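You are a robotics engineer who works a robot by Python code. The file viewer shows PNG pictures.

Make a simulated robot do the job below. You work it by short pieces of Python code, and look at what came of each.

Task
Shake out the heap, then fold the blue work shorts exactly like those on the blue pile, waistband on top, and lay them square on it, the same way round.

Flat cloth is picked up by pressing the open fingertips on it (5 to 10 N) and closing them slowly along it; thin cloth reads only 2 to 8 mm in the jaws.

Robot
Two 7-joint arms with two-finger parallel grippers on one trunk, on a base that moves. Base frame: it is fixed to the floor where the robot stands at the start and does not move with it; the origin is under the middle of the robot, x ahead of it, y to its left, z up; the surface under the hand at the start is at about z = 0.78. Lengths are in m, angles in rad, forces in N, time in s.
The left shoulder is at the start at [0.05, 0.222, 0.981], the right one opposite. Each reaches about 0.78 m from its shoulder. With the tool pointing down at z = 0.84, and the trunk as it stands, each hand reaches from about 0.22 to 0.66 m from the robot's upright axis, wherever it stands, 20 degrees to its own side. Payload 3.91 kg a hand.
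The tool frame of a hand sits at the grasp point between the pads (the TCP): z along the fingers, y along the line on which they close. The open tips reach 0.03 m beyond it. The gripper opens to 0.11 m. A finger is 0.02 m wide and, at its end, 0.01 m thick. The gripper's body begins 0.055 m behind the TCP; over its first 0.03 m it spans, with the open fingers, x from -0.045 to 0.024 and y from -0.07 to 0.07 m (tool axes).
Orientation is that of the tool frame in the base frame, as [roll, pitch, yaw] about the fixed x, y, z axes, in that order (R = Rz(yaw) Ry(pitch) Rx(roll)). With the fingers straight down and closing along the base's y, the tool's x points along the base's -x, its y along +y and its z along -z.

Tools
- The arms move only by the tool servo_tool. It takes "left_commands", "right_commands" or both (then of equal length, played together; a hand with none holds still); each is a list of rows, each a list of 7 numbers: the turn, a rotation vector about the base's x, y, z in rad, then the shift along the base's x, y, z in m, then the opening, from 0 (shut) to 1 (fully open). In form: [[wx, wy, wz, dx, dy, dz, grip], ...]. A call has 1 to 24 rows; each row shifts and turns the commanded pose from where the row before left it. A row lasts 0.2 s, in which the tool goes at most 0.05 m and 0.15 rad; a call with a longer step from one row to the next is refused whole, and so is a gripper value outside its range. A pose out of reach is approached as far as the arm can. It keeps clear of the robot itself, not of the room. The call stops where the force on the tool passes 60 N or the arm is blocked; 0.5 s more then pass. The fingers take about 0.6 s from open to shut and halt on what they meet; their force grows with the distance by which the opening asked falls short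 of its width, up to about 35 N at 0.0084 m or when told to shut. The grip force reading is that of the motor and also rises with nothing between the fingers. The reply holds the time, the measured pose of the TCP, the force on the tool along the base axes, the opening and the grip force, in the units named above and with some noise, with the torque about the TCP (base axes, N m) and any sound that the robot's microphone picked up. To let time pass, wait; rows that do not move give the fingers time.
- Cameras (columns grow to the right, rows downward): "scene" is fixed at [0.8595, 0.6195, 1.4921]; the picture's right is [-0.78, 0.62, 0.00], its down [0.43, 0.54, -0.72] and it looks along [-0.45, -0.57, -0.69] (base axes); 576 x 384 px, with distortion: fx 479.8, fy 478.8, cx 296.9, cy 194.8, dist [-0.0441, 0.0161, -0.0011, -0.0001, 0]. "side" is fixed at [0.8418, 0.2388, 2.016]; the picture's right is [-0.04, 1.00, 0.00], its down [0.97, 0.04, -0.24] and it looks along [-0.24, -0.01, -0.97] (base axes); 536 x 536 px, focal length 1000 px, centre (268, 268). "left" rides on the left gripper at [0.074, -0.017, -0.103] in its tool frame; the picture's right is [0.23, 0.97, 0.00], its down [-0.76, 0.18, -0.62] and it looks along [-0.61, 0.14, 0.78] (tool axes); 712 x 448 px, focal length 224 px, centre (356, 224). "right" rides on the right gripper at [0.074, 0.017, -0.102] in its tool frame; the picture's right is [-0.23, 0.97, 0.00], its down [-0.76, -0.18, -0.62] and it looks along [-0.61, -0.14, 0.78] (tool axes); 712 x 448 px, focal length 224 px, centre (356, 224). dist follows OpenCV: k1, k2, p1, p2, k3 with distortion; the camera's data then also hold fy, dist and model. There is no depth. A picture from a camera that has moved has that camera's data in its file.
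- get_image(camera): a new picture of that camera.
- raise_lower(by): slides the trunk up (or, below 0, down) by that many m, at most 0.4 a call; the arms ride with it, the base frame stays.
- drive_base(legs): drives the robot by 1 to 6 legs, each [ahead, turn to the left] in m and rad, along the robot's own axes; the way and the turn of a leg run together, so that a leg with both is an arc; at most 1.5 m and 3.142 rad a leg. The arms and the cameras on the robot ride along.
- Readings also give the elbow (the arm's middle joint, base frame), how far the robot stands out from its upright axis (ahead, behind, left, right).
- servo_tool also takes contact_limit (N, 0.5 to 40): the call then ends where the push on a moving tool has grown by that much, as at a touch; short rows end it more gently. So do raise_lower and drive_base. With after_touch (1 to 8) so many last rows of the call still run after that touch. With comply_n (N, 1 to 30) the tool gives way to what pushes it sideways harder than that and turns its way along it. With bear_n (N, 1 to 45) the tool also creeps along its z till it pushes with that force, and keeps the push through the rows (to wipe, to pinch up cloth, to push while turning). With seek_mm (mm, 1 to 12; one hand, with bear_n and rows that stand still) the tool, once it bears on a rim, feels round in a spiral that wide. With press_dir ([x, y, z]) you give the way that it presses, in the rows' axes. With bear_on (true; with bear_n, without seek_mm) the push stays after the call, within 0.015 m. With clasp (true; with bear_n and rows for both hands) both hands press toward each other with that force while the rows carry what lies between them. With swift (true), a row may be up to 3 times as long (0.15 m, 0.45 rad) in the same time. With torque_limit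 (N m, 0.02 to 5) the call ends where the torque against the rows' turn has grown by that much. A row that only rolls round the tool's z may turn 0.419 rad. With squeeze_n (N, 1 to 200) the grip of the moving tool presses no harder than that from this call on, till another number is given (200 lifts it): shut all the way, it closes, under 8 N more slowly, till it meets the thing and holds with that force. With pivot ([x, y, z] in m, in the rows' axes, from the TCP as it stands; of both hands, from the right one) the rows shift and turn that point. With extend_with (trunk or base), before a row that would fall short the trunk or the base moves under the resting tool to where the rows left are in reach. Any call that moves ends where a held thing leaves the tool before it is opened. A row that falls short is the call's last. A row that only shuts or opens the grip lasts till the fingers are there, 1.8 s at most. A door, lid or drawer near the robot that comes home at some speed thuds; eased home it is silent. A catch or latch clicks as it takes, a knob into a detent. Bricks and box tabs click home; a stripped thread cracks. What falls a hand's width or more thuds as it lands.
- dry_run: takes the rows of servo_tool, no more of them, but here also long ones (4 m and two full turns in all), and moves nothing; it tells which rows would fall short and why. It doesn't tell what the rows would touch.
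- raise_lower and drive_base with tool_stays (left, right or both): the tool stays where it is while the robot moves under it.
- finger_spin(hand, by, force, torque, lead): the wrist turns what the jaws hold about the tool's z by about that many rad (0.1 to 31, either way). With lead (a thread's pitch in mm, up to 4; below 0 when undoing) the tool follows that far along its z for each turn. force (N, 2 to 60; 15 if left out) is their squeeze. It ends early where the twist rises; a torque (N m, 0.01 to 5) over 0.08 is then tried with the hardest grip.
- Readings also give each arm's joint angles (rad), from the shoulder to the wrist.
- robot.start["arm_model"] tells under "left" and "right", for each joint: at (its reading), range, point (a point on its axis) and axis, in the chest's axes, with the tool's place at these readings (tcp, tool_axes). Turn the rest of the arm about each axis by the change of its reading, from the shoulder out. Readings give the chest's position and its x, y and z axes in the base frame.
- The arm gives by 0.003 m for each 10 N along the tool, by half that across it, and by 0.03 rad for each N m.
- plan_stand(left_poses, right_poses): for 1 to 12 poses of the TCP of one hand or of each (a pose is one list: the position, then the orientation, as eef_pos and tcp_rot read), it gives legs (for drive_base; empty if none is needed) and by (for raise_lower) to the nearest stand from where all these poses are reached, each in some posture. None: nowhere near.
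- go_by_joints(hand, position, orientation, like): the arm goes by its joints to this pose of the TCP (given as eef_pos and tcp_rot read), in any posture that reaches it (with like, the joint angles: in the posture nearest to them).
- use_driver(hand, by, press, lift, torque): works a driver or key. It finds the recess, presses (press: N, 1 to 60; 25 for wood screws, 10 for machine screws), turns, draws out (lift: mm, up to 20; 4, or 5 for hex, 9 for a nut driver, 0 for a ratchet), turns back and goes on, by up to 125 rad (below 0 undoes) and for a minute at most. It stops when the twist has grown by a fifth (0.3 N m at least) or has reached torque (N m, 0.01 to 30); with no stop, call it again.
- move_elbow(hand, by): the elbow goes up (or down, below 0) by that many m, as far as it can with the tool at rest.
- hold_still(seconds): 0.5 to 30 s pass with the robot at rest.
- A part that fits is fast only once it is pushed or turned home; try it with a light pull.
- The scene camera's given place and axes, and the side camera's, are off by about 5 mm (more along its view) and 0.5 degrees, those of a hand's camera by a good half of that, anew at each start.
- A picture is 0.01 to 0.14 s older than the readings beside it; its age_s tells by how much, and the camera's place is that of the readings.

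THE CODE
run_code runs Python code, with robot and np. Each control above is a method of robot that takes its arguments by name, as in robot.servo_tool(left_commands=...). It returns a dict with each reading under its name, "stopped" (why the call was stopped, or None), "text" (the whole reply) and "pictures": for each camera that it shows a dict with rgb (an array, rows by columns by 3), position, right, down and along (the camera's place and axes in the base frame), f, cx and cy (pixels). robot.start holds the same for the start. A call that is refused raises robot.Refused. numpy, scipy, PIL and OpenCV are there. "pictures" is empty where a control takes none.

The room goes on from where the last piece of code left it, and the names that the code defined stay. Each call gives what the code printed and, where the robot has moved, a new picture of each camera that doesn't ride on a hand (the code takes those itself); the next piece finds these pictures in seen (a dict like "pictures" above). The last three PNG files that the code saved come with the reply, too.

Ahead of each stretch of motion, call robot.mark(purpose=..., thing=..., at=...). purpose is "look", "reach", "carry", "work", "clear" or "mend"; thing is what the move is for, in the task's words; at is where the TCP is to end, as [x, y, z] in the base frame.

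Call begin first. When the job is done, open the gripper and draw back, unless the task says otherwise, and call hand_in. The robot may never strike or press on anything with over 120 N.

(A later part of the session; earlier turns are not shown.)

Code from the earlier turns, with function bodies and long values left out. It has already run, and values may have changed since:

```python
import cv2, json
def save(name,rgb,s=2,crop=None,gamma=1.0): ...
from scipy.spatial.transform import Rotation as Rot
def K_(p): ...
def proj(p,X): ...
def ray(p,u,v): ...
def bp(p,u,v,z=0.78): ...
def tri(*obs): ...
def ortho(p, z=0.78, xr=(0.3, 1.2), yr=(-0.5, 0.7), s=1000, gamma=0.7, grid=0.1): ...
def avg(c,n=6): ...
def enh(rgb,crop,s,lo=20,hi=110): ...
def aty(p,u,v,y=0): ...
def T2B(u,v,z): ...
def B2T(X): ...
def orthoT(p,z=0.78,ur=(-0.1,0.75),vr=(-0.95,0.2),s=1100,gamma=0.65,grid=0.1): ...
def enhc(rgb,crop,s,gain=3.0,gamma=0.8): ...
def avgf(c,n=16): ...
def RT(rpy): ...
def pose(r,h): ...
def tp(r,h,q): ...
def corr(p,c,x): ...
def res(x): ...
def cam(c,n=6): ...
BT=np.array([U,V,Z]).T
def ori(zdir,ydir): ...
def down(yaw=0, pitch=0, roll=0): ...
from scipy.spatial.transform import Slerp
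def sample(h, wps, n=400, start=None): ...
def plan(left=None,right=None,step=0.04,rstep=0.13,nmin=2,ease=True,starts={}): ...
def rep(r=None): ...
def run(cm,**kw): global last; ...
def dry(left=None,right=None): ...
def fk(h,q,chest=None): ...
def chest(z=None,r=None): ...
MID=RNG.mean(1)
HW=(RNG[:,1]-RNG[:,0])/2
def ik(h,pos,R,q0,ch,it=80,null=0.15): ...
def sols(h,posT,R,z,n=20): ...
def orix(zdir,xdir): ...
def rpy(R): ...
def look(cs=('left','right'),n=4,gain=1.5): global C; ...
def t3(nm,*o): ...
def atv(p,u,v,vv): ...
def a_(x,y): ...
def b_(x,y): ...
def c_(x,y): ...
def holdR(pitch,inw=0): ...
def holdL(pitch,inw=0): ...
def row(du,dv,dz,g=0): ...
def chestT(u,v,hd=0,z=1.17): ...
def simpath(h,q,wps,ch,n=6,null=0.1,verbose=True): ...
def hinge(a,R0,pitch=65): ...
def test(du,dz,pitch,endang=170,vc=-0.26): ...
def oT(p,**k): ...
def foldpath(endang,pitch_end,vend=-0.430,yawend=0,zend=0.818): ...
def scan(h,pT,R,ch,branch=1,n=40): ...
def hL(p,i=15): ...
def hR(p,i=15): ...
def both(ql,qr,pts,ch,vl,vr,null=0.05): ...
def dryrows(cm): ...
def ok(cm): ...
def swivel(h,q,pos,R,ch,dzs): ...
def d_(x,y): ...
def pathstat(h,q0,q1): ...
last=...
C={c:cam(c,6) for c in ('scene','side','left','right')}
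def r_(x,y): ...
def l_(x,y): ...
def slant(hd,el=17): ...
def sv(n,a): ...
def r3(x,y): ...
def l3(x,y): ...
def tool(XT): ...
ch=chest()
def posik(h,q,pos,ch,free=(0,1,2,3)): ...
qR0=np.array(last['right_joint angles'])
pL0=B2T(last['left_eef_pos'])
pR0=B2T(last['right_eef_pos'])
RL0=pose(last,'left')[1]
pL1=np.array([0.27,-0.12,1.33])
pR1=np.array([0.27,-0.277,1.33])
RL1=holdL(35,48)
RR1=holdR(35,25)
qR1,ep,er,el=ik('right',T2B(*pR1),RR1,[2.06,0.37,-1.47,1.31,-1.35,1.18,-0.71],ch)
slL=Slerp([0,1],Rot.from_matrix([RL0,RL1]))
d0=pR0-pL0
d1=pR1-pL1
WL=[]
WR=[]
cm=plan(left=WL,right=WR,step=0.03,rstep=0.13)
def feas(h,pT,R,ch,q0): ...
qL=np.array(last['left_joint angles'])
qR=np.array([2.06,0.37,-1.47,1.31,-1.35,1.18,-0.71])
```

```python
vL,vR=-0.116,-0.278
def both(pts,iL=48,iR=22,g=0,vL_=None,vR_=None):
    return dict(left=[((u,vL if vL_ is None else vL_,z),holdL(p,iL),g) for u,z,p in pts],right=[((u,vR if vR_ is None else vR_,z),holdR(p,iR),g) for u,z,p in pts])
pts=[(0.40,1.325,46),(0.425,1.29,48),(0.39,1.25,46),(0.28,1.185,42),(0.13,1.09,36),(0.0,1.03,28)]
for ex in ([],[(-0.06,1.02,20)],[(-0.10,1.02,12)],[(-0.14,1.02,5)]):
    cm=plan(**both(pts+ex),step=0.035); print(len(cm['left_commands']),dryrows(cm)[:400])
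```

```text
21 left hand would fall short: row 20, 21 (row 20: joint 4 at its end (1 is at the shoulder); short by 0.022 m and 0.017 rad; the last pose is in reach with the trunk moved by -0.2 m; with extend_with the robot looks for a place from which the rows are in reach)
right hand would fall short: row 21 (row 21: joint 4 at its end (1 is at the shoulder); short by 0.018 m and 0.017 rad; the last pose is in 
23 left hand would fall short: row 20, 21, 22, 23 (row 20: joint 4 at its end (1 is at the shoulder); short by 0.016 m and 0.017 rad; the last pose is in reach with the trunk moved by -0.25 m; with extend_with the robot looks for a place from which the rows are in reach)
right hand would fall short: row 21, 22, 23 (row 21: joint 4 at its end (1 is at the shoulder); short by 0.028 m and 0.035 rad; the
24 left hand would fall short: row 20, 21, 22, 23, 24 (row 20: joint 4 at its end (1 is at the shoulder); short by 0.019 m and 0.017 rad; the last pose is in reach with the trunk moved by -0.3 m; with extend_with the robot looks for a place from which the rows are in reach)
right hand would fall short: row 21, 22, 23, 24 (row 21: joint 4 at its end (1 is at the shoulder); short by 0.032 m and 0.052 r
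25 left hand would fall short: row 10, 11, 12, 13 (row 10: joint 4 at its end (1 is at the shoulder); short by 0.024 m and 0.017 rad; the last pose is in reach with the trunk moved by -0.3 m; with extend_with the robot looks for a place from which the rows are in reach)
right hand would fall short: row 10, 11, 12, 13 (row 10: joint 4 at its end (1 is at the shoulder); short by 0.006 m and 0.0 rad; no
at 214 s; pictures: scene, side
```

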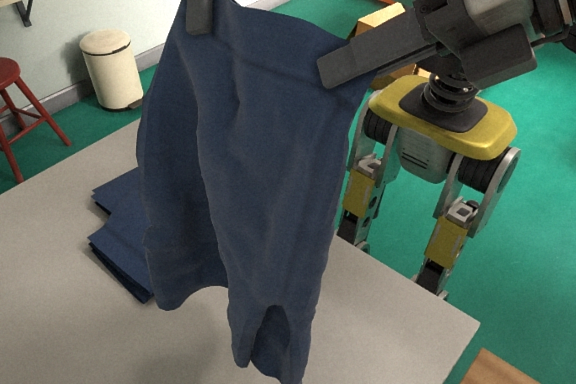

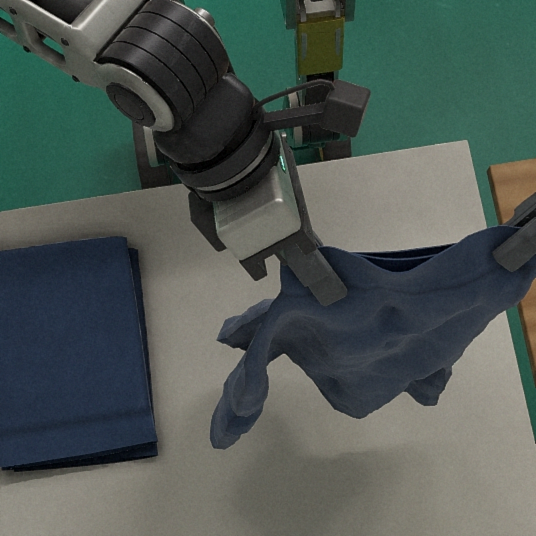

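```python
pts=[(0.40,1.325,46),(0.425,1.29,48),(0.39,1.25,46),(0.28,1.18,40),(0.15,1.085,30),(0.05,1.03,18)]
cm=plan(**both(pts),step=0.035); print(len(cm['left_commands']))
if ok(cm):
    robot.mark(purpose='work',thing='blue work shorts: lay the legs flat on the table',at=T2B(0.05,vR,1.03).tolist())
    run(cm); rep()
    for c in ['left','right','side','scene']: C[c]=cam(c,3)
    sv('top',oT(C['side'],z=0.785,ur=(-0.05,0.6),vr=(-0.55,0.05),s=1500,gain=2.2))
    sv('l',enhc(C['left']['rgb'],(0,0,712,448),1.6,2.0,0.8))
    sv('s',enhc(C['scene']['rgb'],(0,0,576,384),2,1.5,0.8))
```

```text
20
every row is in reach
["left joints allow a turn about the tool's z of: [1.92, -4.014]", "right joints allow a turn about the tool's z of: [3.316, -4.712]"]
t 218.4 stopped None chest z 1.2164
left T [ 0.051 -0.117  1.03 ] z [ 0.211 -0.749 -0.628] y [-0.949 -0.003 -0.315] F [1.6, -5.6, 0.6] w 0.0051 gf 35.0 q [0.625, 1.459, -0.88, 2.382, -1.332, 0.668, -1.058] elb [-0.18   0.24   1.184]
right T [ 0.051 -0.276  1.031] z [ 0.293  0.382 -0.877] y [0.948 0.002 0.318] F [-1.4, 5.7, -2.2] w 0.006 gf 16.4 q [2.15, 0.339, -2.168, 2.328, -1.976, 0.679, 0.531] elb [ 0.018 -0.584  1.364]
at 219 s; pictures: scene, side, top.png, l.png, s.png
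```

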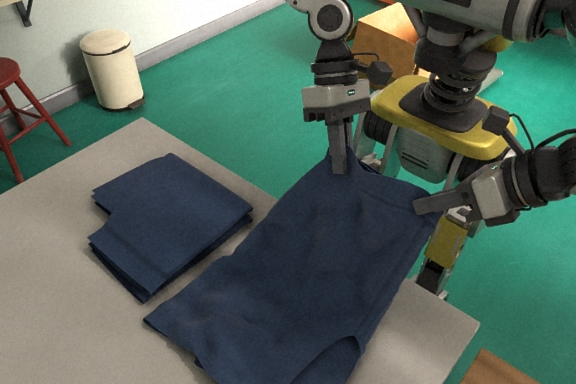

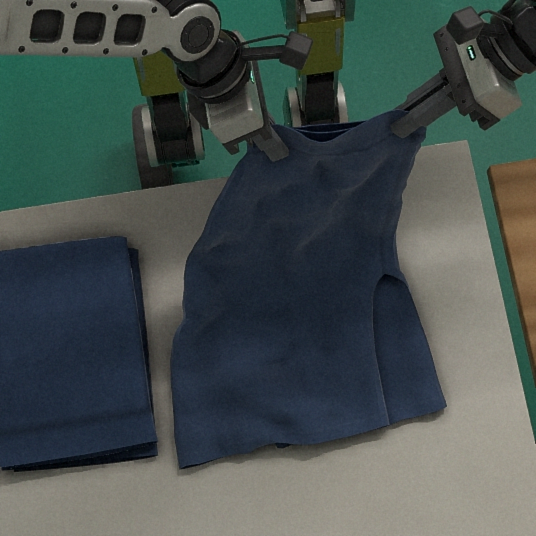

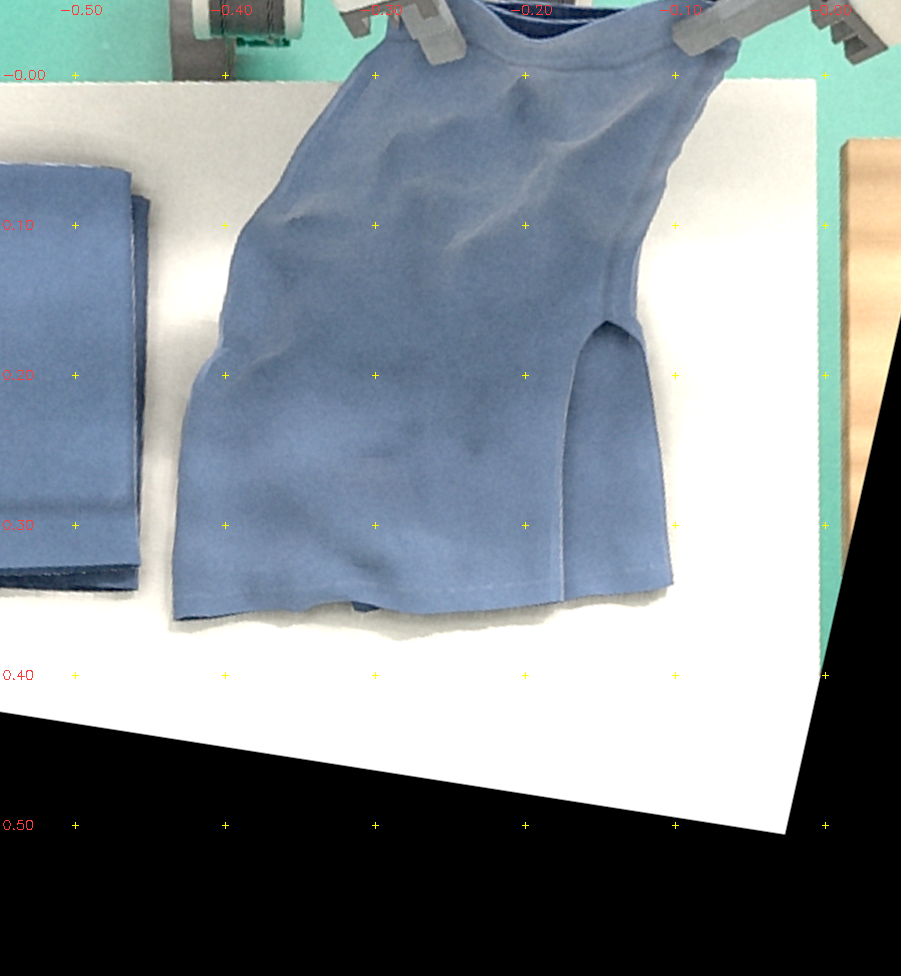

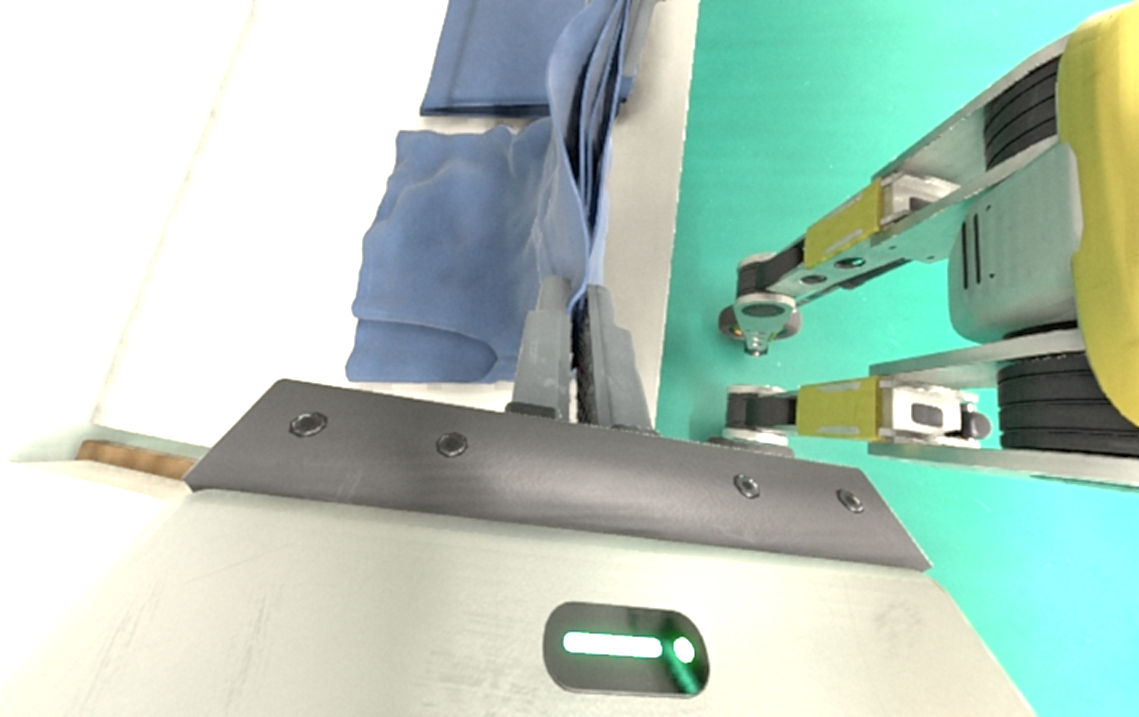

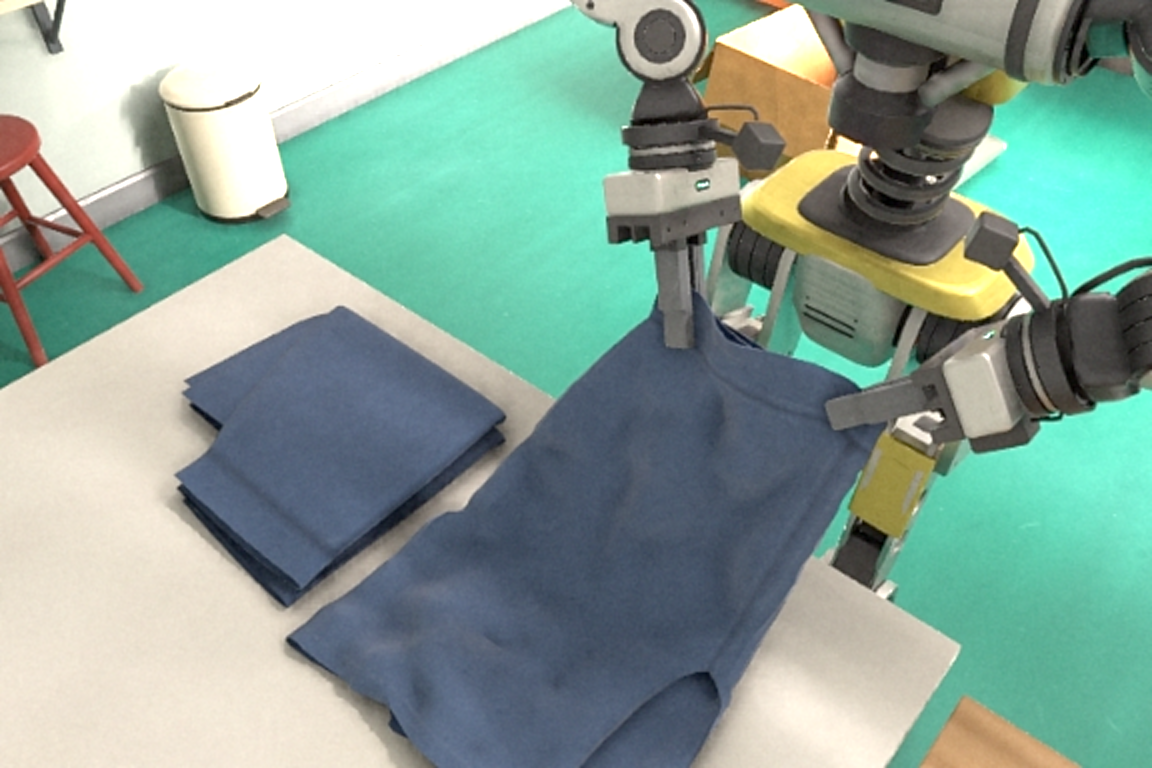

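```python
for c in ['left','right','side','scene']: C[c]=cam(c,8)
sv('a',enhc(C['side']['rgb'],(220,90,450,200),5,2.8,0.8))
sv('b',enhc(C['scene']['rgb'],(130,240,400,384),4.5,2.5,0.8))
sv('r',enhc(C['right']['rgb'],(156,0,556,300),3,2.0,0.8))
```

```text
at 219 s; pictures: a.png, b.png, r.png
```

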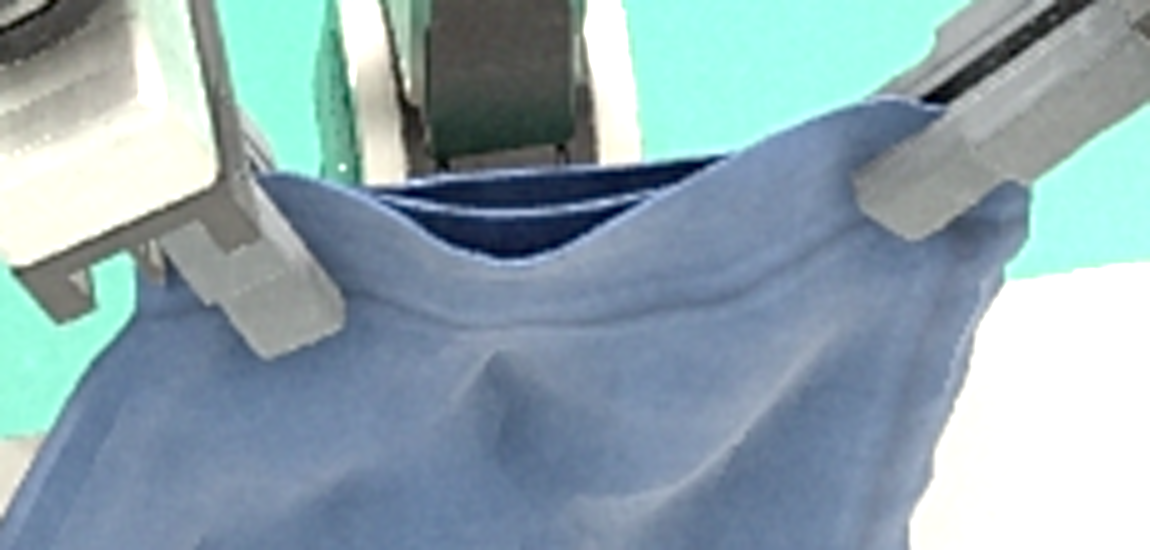

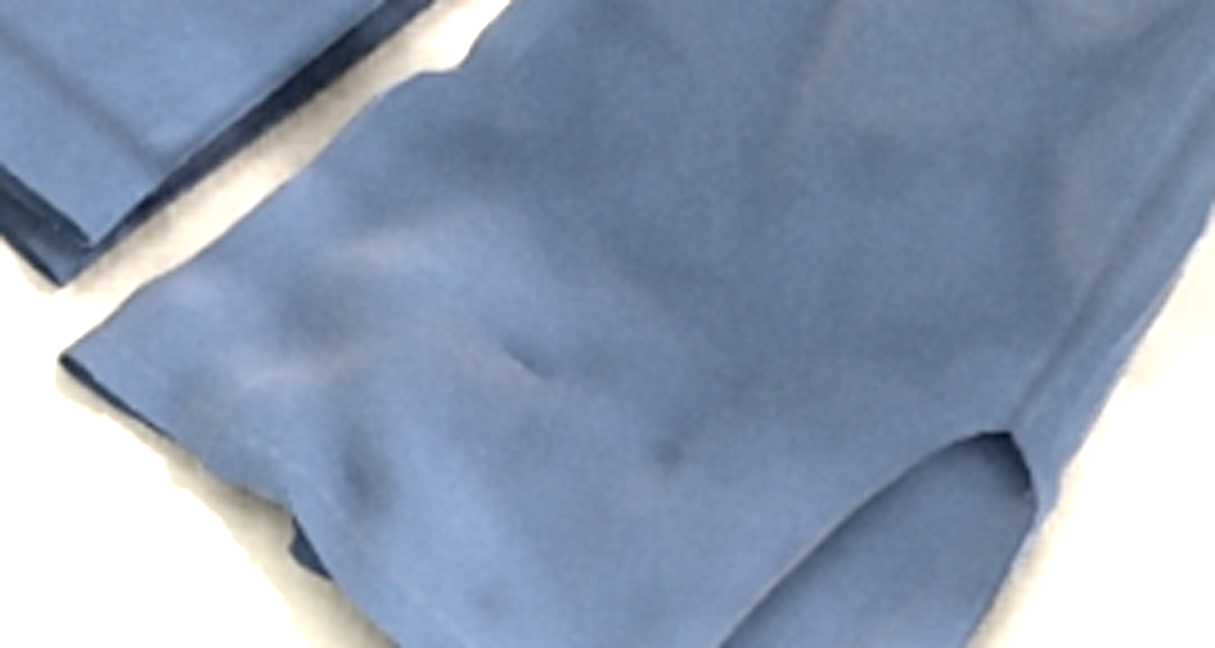

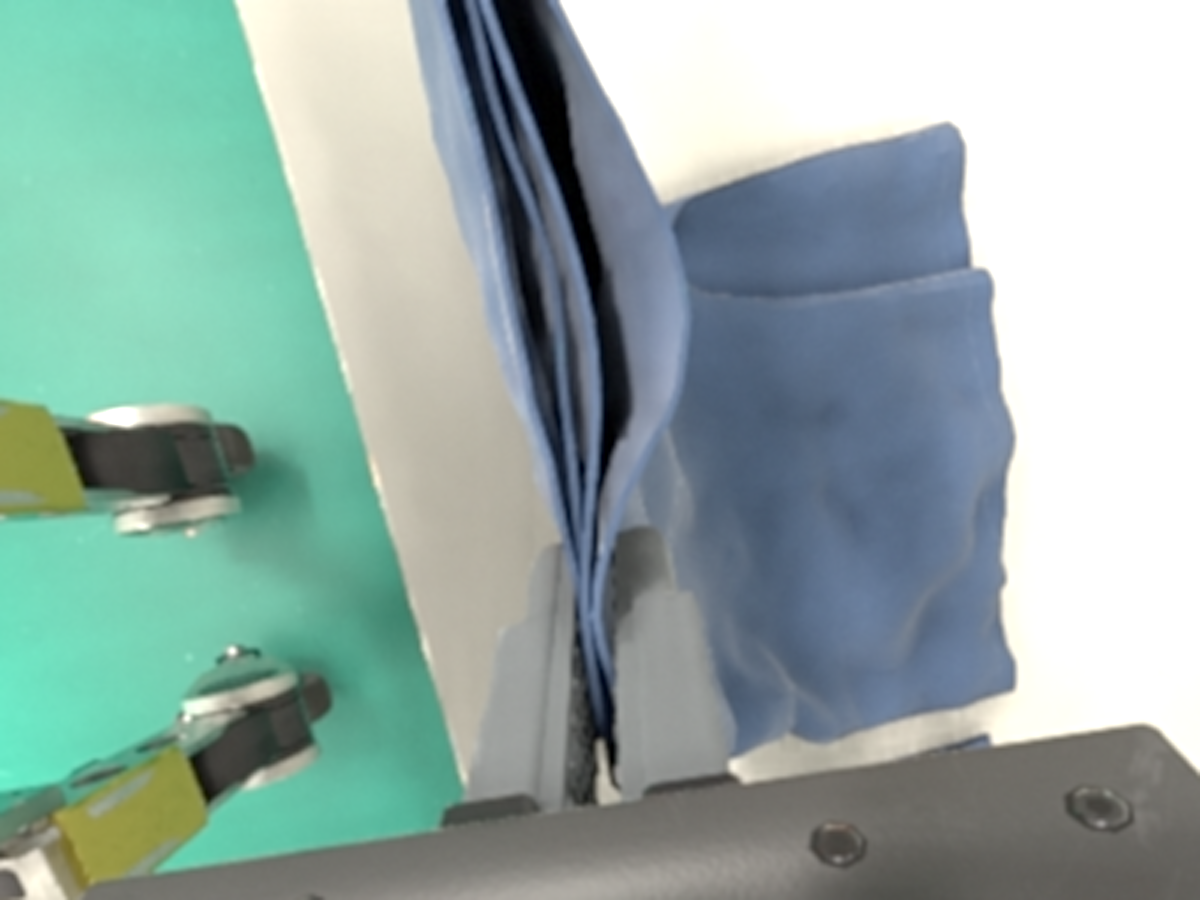

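```python
def chain(wp,hem0=None,T=None,damp=0.8,mu=0.6,L=0.47,N=16,dt=0.002,tau=0.08,ztab=0.78,init=None):
    wp=np.array(wp,float); ts=np.arange(len(wp))*0.2; T=T or ts[-1]+0.8
    l=L/N
    X=init.copy() if init is not None else wp[0]+np.c_[np.zeros(N+1),-l*np.arange(N+1)]
    m=np.linspace(0.185,0.28,N+1); w=1/m; w[0]=0
    Vv=np.zeros_like(X); h1=wp[0].copy(); h2=wp[0].copy(); out=[]
    for k in range(int(T/dt)):
        t=k*dt; tg=np.array([np.interp(t,ts,wp[:,0]),np.interp(t,ts,wp[:,1])])
        h1+=(tg-h1)*dt/tau; h2+=(h1-h2)*dt/tau
        Vv[:,1]-=9.81*dt; Vv*=1-damp*dt
        Vv[1:-1]+=0.02*(Vv[:-2]+Vv[2:]-2*Vv[1:-1])
        P=X+Vv*dt; P[0]=h2; pen=np.zeros(N+1)
        for it in range(14):
            for par in(0,1):
                i=np.arange(par,N,2); d=P[i+1]-P[i]; n=np.linalg.norm(d,axis=1); c=((n-l)/n/(w[i]+w[i+1]))[:,None]*d
                P[i]+=w[i][:,None]*c; P[i+1]-=w[i+1][:,None]*c
        pen=np.maximum(ztab-P[:,1],0)*(P[:,0]>0); P[:,1]+=pen
        du=P[:,0]-X[:,0]; P[:,0]-=np.sign(du)*np.minimum(np.abs(du),mu*pen)
        Vv=(P-X)/dt; X=P
        if k%50==0: out.append(X.copy())
    return out
def drawch(outs):
    im=np.full((420,520*len(outs),3),255,np.uint8)
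    for j,out in enumerate(outs):
        f=lambda p:(int(520*j+60+p[0]*600),int(400-(p[1]-0.78)*600))
        cv2.line(im,f((0,0.78)),f((0.72,0.78)),(0,0,0),1)
        for u in np.arange(0,0.71,0.1): cv2.line(im,f((u,0.78)),f((u,0.76)),(0,0,0),1)
        for k,X in enumerate(out):
            col=tuple(int(c) for c in cv2.applyColorMap(np.uint8([[255*k/len(out)]]),cv2.COLORMAP_JET)[0,0][::-1])
            cv2.polylines(im,[np.array([f(p) for p in X])],False,col,1,cv2.LINE_AA)
    return im
A=[(0.16,1.30),(0.26,1.31),(0.37,1.31),(0.39,1.28),(0.35,1.19),(0.27,1.11),(0.19,1.07),(0.12,1.045),(0.07,1.03),(0.05,1.03)]
B=[(0.16,1.30),(0.24,1.31),(0.33,1.31),(0.38,1.30),(0.37,1.23),(0.30,1.14),(0.21,1.08),(0.13,1.05),(0.07,1.03),(0.05,1.03)]
Cc=[(0.16,1.30),(0.27,1.31),(0.38,1.31),(0.37,1.24),(0.29,1.14),(0.20,1.08),(0.12,1.045),(0.07,1.03),(0.05,1.03)]
sv('ch',drawch([chain(w) for w in (A,B,Cc)]))
```

```text
at 219 s; pictures: ch.png
```

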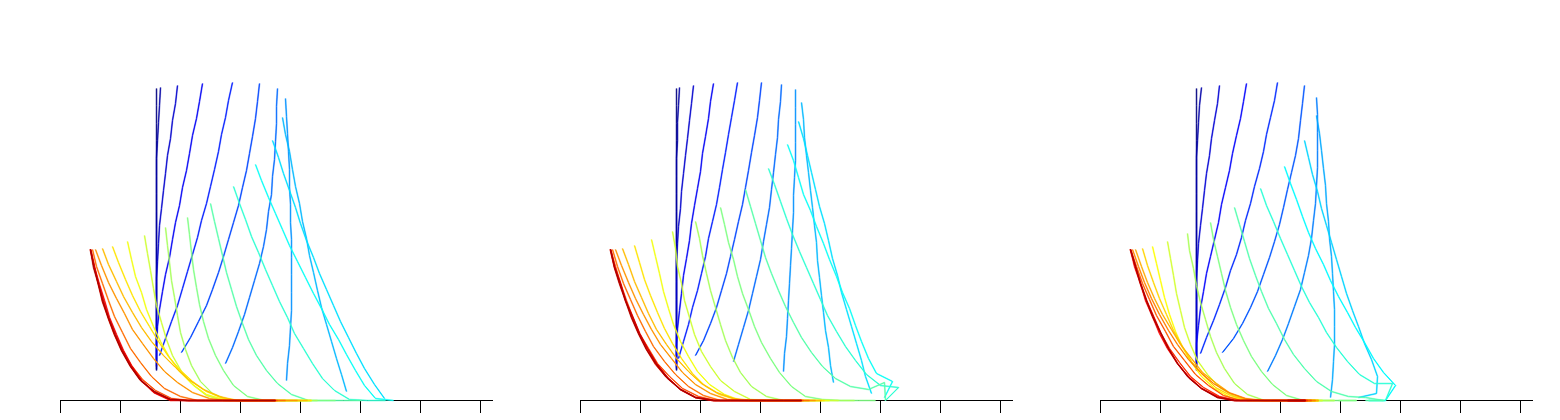

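```python
init=chain(A)[-1]
W=[(0.05,1.03),(0.055,1.07),(0.07,1.14),(0.09,1.21),(0.115,1.27),(0.135,1.315),(0.15,1.335),(0.25,1.34),(0.36,1.34),(0.39,1.32),(0.35,1.23),(0.27,1.13),(0.19,1.08),(0.12,1.045),(0.07,1.03),(0.05,1.03)]
PT=[18,20,23,26,29,32,35,41,47,48,46,40,34,27,21,18]
sv('ch',drawch([chain(W,init=init,damp=d,tau=t) for d,t in((0.8,0.08),(2.0,0.08),(0.8,0.13))]))
def swiftrows(W,PT,vLs,vRs,iL=48,iR=22):
    cm={}
    for h,vs,f,i in(('left',vLs,holdL,iL),('right',vRs,holdR,iR)):
        p,R=pose(last,h); rows=[]
        for (u,z),pt,v in list(zip(W,PT,vs))[1:]:
            p2=T2B(u,v,z); R2=f(pt,i); rows.append(list(Rot.from_matrix(R2@R.T).as_rotvec())+list(p2-p)+[0]); p,R=p2,R2
        cm[h+'_commands']=rows
    return cm
sh=np.minimum(np.arange(len(W))/6,1)
cm=swiftrows(W,PT,-0.117+0.04*sh,-0.276+0.042*sh)
ok(cm)
```

```text
every row is in reach
at 219 s; pictures: scene, side, ch.png
```

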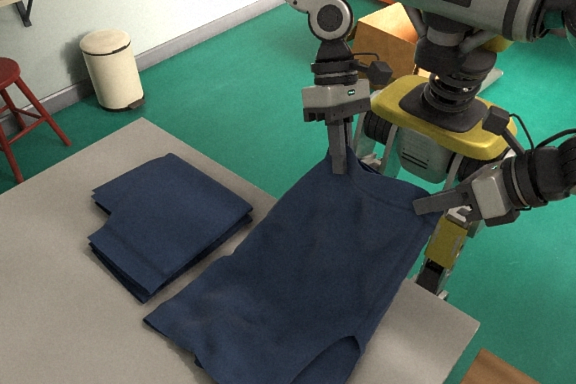

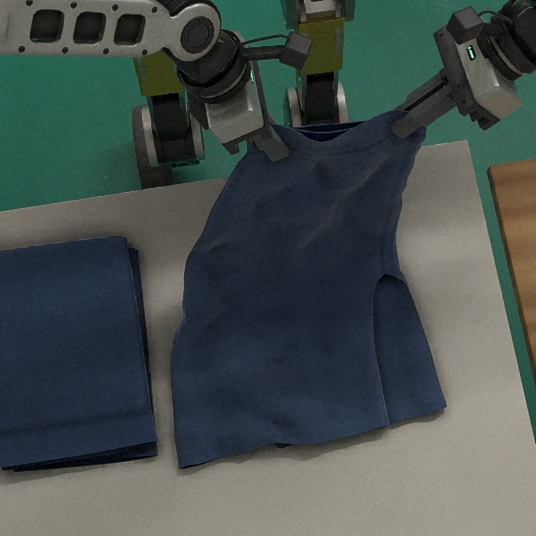

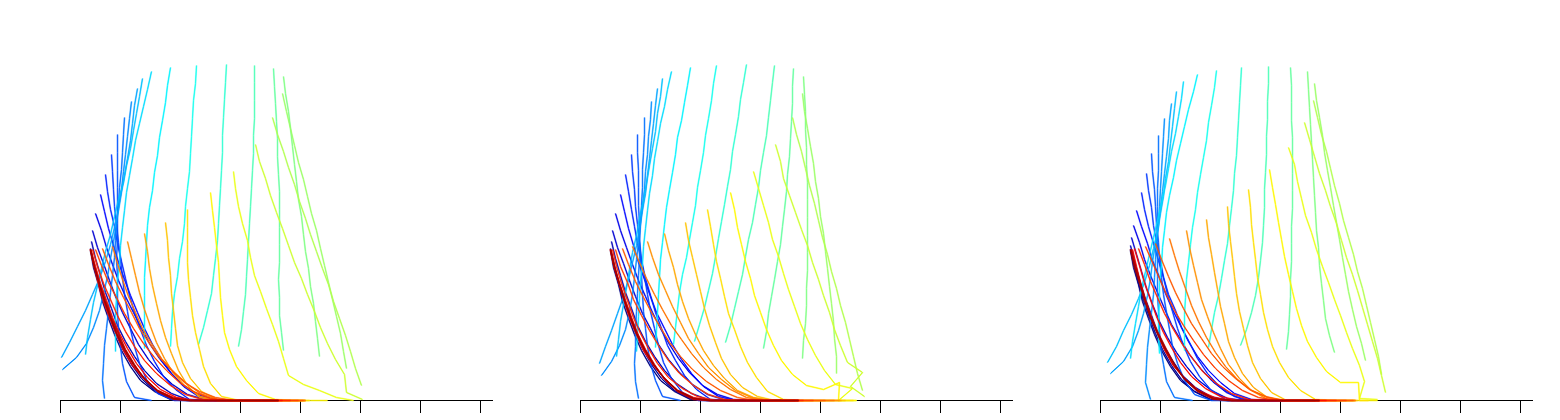

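```python
W1=[(0.05,1.03),(0.065,1.06),(0.095,1.11),(0.125,1.16),(0.15,1.205),(0.165,1.245),(0.17,1.28),(0.17,1.31),(0.17,1.33),(0.175,1.335)]
W2=[(0.28,1.335),(0.39,1.335),(0.41,1.315),(0.365,1.22),(0.28,1.13),(0.195,1.08),(0.125,1.045),(0.07,1.03),(0.05,1.03)]
outs=[chain(W1[:k]+W2,init=init,damp=d,tau=t) for k,d,t in((10,0.8,0.08),(10,2.0,0.08),(10,0.8,0.13))]
outs2=[chain(W1[:k]+W2,init=init,damp=d,tau=t) for k,d,t in((8,0.8,0.08),(8,2.0,0.08),(8,0.8,0.13))]
sv('ch',np.vstack([drawch(outs),drawch(outs2)]))
```

```text
at 219 s; pictures: ch.png
```

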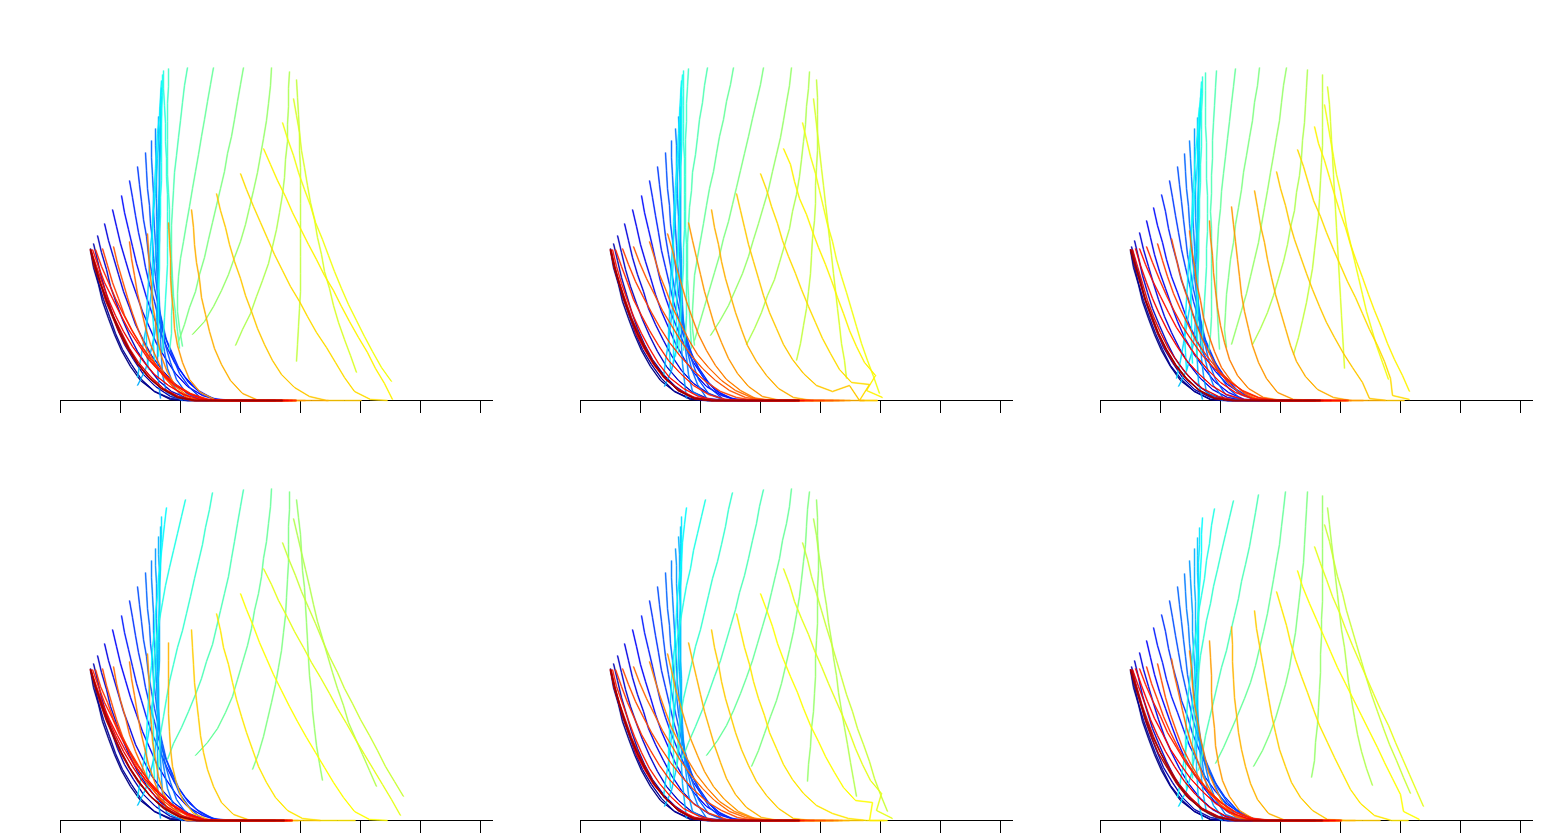

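```python
W=W1[:8]+W2
PT=[18,20,23,26,29,32,34,36,42,48,49,46,40,34,27,21,18]
sh=np.clip(np.arange(len(W))/7,0,1)
cm=swiftrows(W,PT,-0.117+0.04*sh,-0.276+0.042*sh)
if ok(cm):
    robot.mark(purpose='mend',thing='blue work shorts: toss the legs out again, a corner was folded in',at=T2B(0.05,-0.234,1.03).tolist())
    t0=last['time_s']; run(cm,swift=True); rep(); print(last['time_s']-t0)
    for c in ['left','right','side','scene']: C[c]=cam(c,4)
    sv('top',oT(C['side'],z=0.785,ur=(-0.05,0.5),vr=(-0.55,0.05),s=1600,gain=2.2))
    sv('r',enhc(C['right']['rgb'],(156,0,556,300),3,2.0,0.8))
    sv('s',enhc(C['scene']['rgb'],(0,0,576,384),2,1.8,0.8))
```

```text
every row is in reach
["left joints allow a turn about the tool's z of: [1.571, -4.363]", "right joints allow a turn about the tool's z of: [3.316, -4.887]"]
t 224.2 stopped None chest z 1.2169
left T [ 0.05  -0.076  1.03 ] z [ 0.21  -0.74  -0.638] y [-0.951 -0.003 -0.31 ] F [0.0, -5.1, -0.5] w 0.0051 gf 34.9 q [0.396, 1.613, -0.689, 2.33, -1.052, 0.646, -1.354] elb [-0.205  0.244  1.223]
right T [ 0.05  -0.235  1.03 ] z [ 0.283  0.37  -0.885] y [0.952 0.001 0.305] F [-1.0, 5.0, -1.4] w 0.006 gf 16.1 q [2.122, 0.187, -2.1, 2.225, -1.906, 0.707, 0.569] elb [ 0.029 -0.539  1.363]
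5.799999999999983
at 225 s; pictures: scene, side, top.png, r.png, s.png
```

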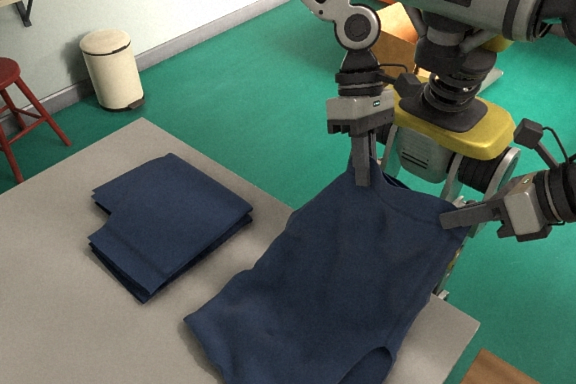

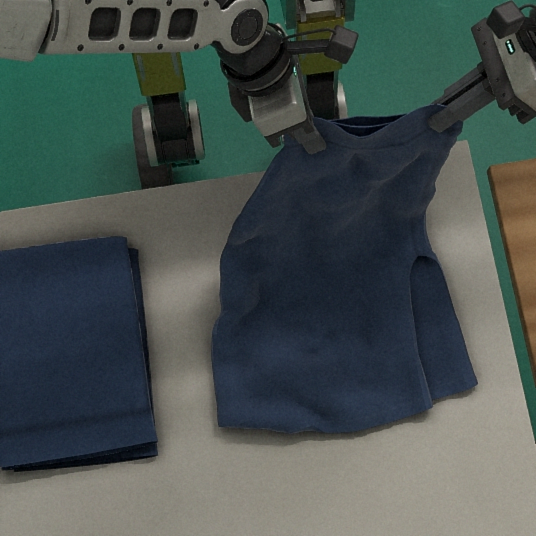

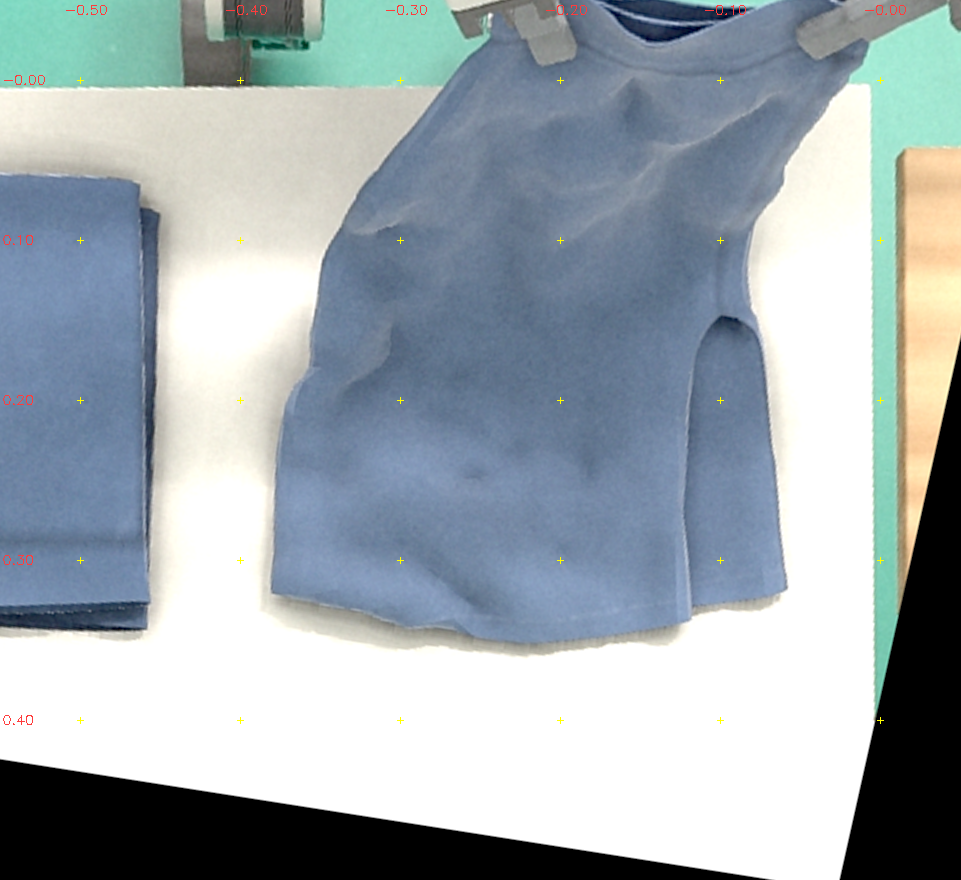

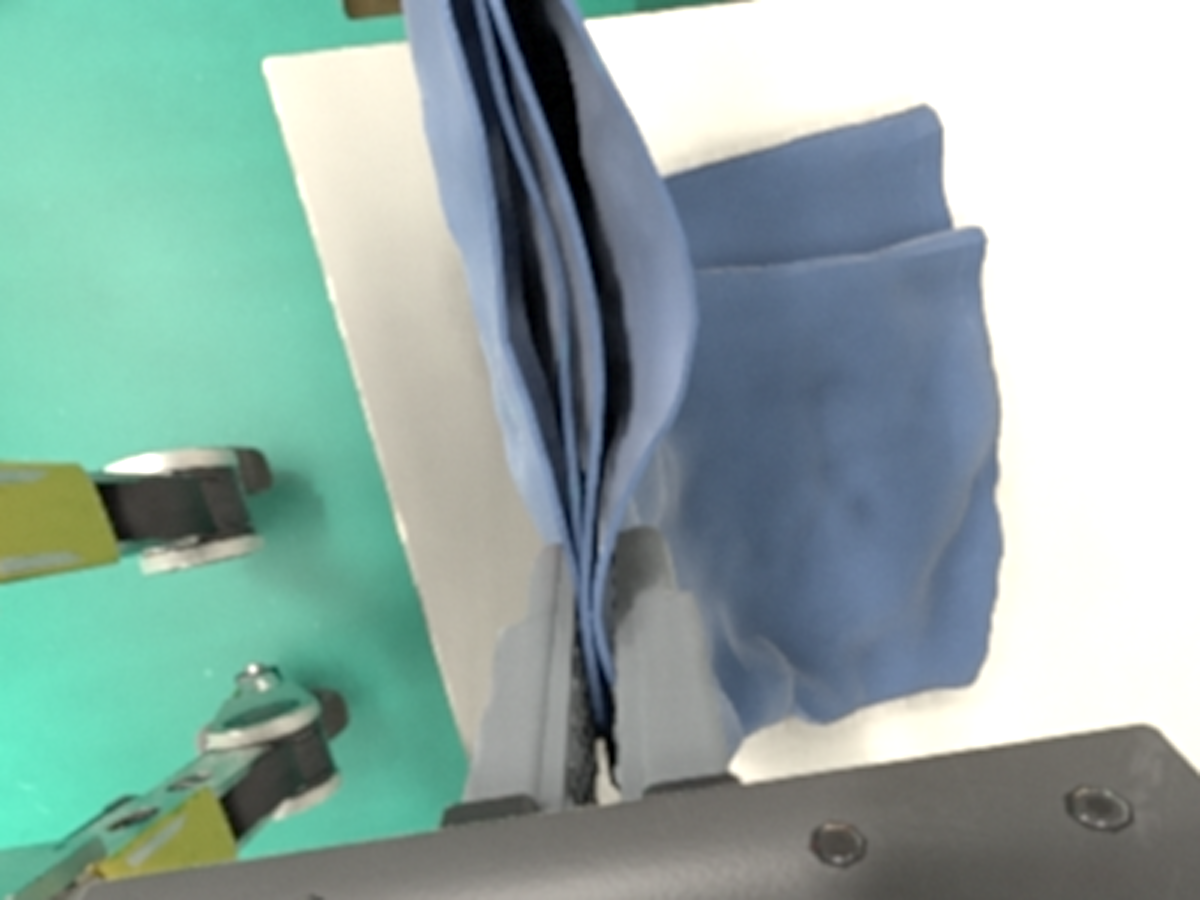

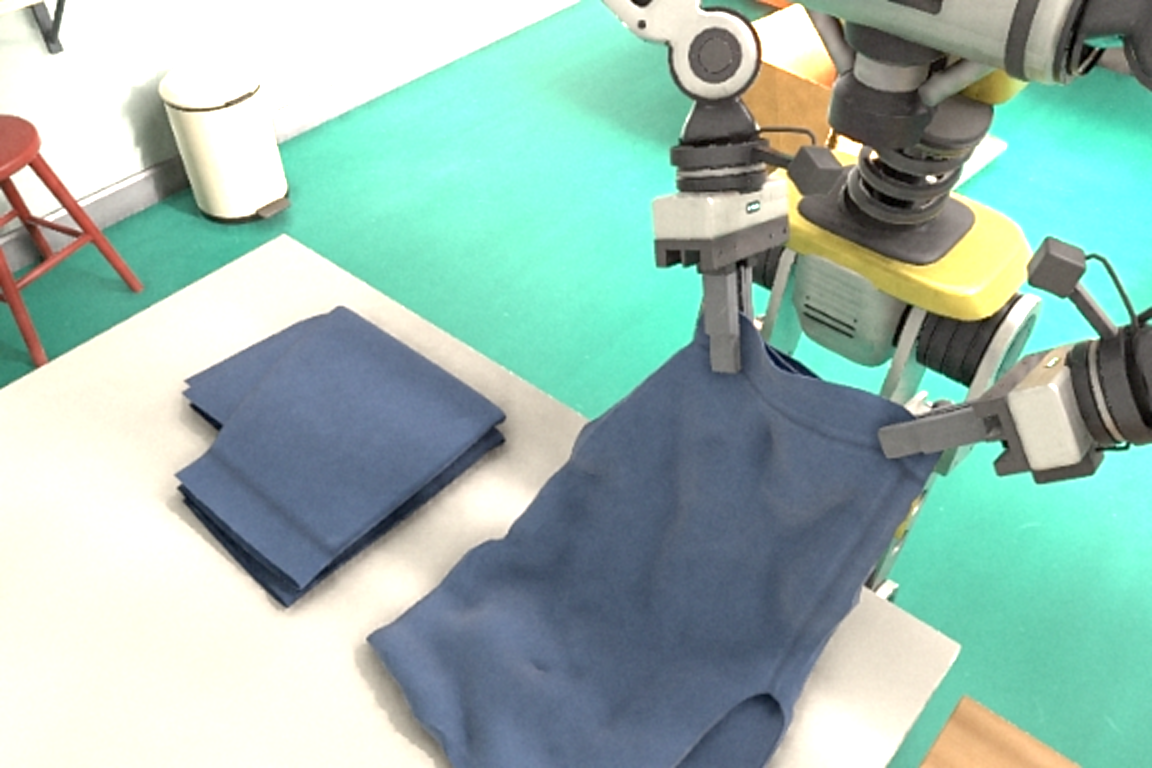

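```python
vL,vR=-0.076,-0.234
for ue in (-0.02,-0.05,-0.075):
    for pt in (10,25):
        cm=plan(**both([(0.03,0.95,pt),(0.0,0.88,pt),(ue,0.84,pt)]),step=0.035); print(ue,pt,dryrows(cm)[:330])
```

```text
-0.02 10 every row is in reach
-0.02 25 every row is in reach
-0.05 10 every row is in reach
-0.05 25 every row is in reach
-0.075 10 every row is in reach
-0.075 25 right hand would fall short: row 8 (row 8: the arm would meet the robot's body; short by 0.011 m and 0.0 rad; the last pose is in reach with the trunk moved by -0.1 m; with extend_with the robot looks for a place from which the rows are in reach)
at 225 s; pictures: scene, side
```

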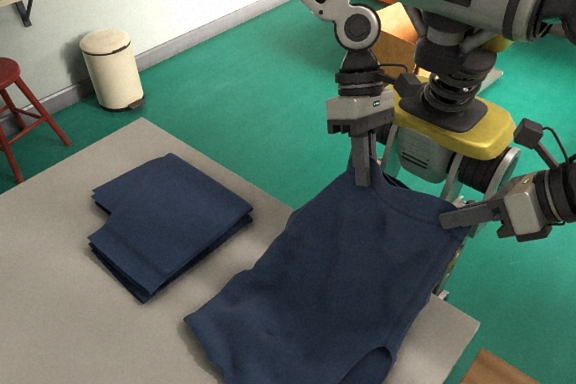

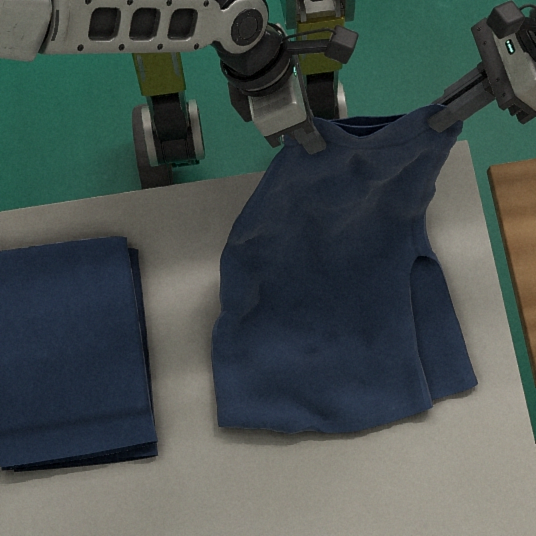

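```python
W=W1[:8]+[(0.285,1.335),(0.40,1.335),(0.425,1.315),(0.38,1.22),(0.30,1.125),(0.225,1.045),(0.16,0.98),(0.115,0.935),(0.095,0.915)]
PT=[18,20,23,26,29,32,34,36,43,50,51,47,42,37,32,29,28]
sh=np.clip(np.arange(len(W))/7,0,1)
cm=swiftrows(W,PT,-0.076-0.03*sh,-0.235-0.028*sh)
out=chain(W,init=init); print(out[-1][-1])
if ok(cm):
    robot.mark(purpose='mend',thing='blue work shorts: lay them fully on the table to even the two halves',at=T2B(0.095,-0.263,0.915).tolist())
    last=robot.servo_tool(**cm,swift=True); rep()
    for c in ['side','scene']: C[c]=cam(c,4)
    sv('top',oT(C['side'],z=0.785,ur=(-0.05,0.55),vr=(-0.55,0.05),s=1600,gain=2.2))
```

```text
[0.464 0.78 ]
every row is in reach
t 230.0 stopped None chest z 1.2144
left T [ 0.095 -0.106  0.914] z [ 0.315 -0.743 -0.591] y [-0.882  0.    -0.471] F [0.6, -1.6, 1.4] w 0.0051 gf 34.5 q [0.227, 1.189, -0.742, 2.082, -1.51, 0.552, -1.431] elb [-0.177  0.217  1.098]
right T [ 0.095 -0.264  0.915] z [ 0.436  0.376 -0.817] y [ 0.883 -0.004  0.47 ] F [-1.5, 4.1, -0.3] w 0.006 gf 16.2 q [1.651, 0.302, -2.199, 2.114, -2.585, 0.883, 0.635] elb [ 0.061 -0.573  1.226]
at 230 s; pictures: scene, side, top.png
```

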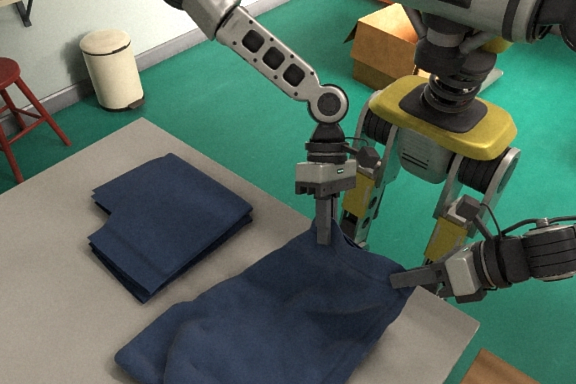

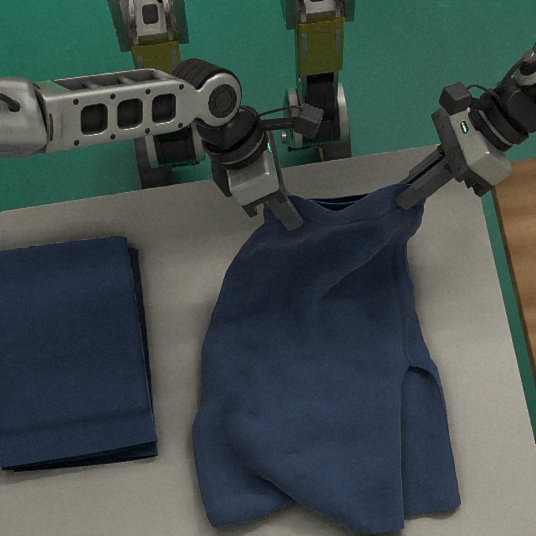

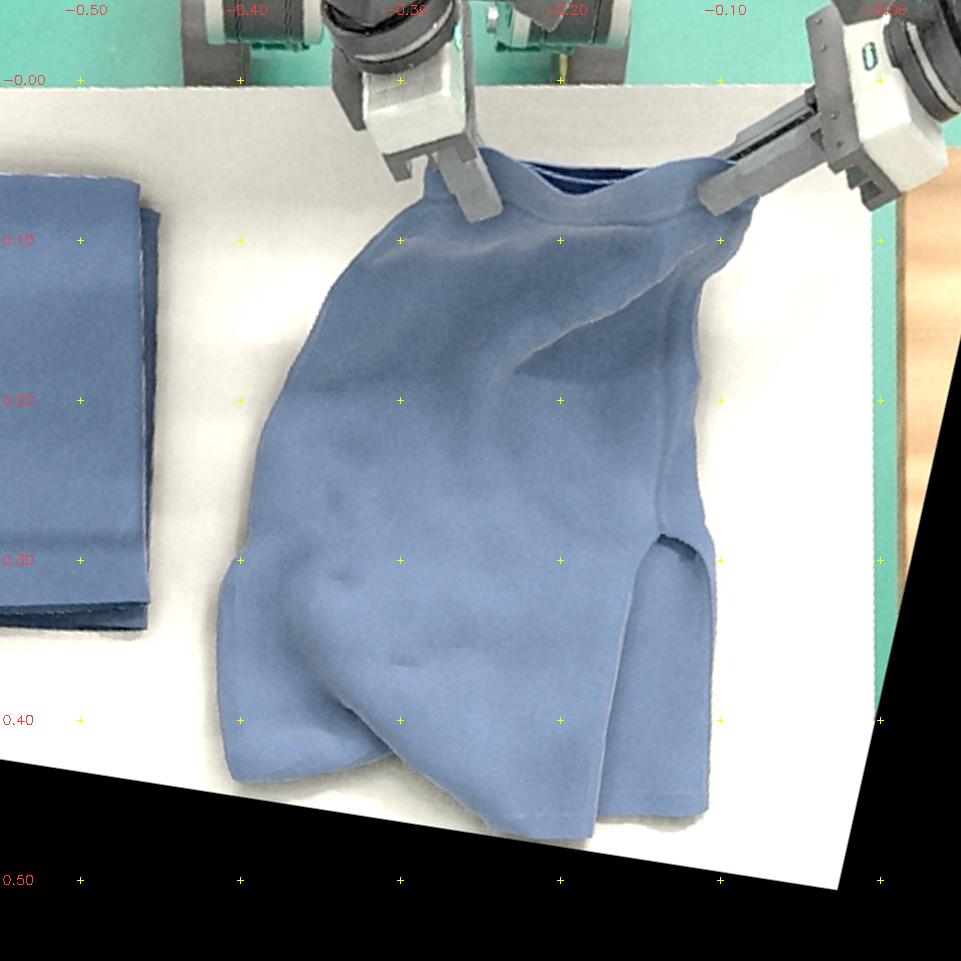

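```python
vL,vR=-0.106,-0.264
cm=plan(**both([(0.045,0.865,27),(0.0,0.83,26),(-0.025,0.817,25)]),step=0.025)
if ok(cm):
    run(cm); rep()
    for c in ['side','scene']: C[c]=cam(c,4)
    sv('top',oT(C['side'],z=0.785,ur=(-0.08,0.52),vr=(-0.55,0.05),s=1600,gain=2.2))
    sv('s',enhc(C['scene']['rgb'],(60,120,500,384),2.6,1.8,0.8))
```

```text
right hand would fall short: row 6, 7, 8 (row 6: joint 5 at its end (1 is at the shoulder); short by 0.017 m and 0.0 rad; another posture of the arm reaches the last pose; with extend_with the robot looks for a place from which the rows are in reach)
at 230 s; pictures: scene, side
```

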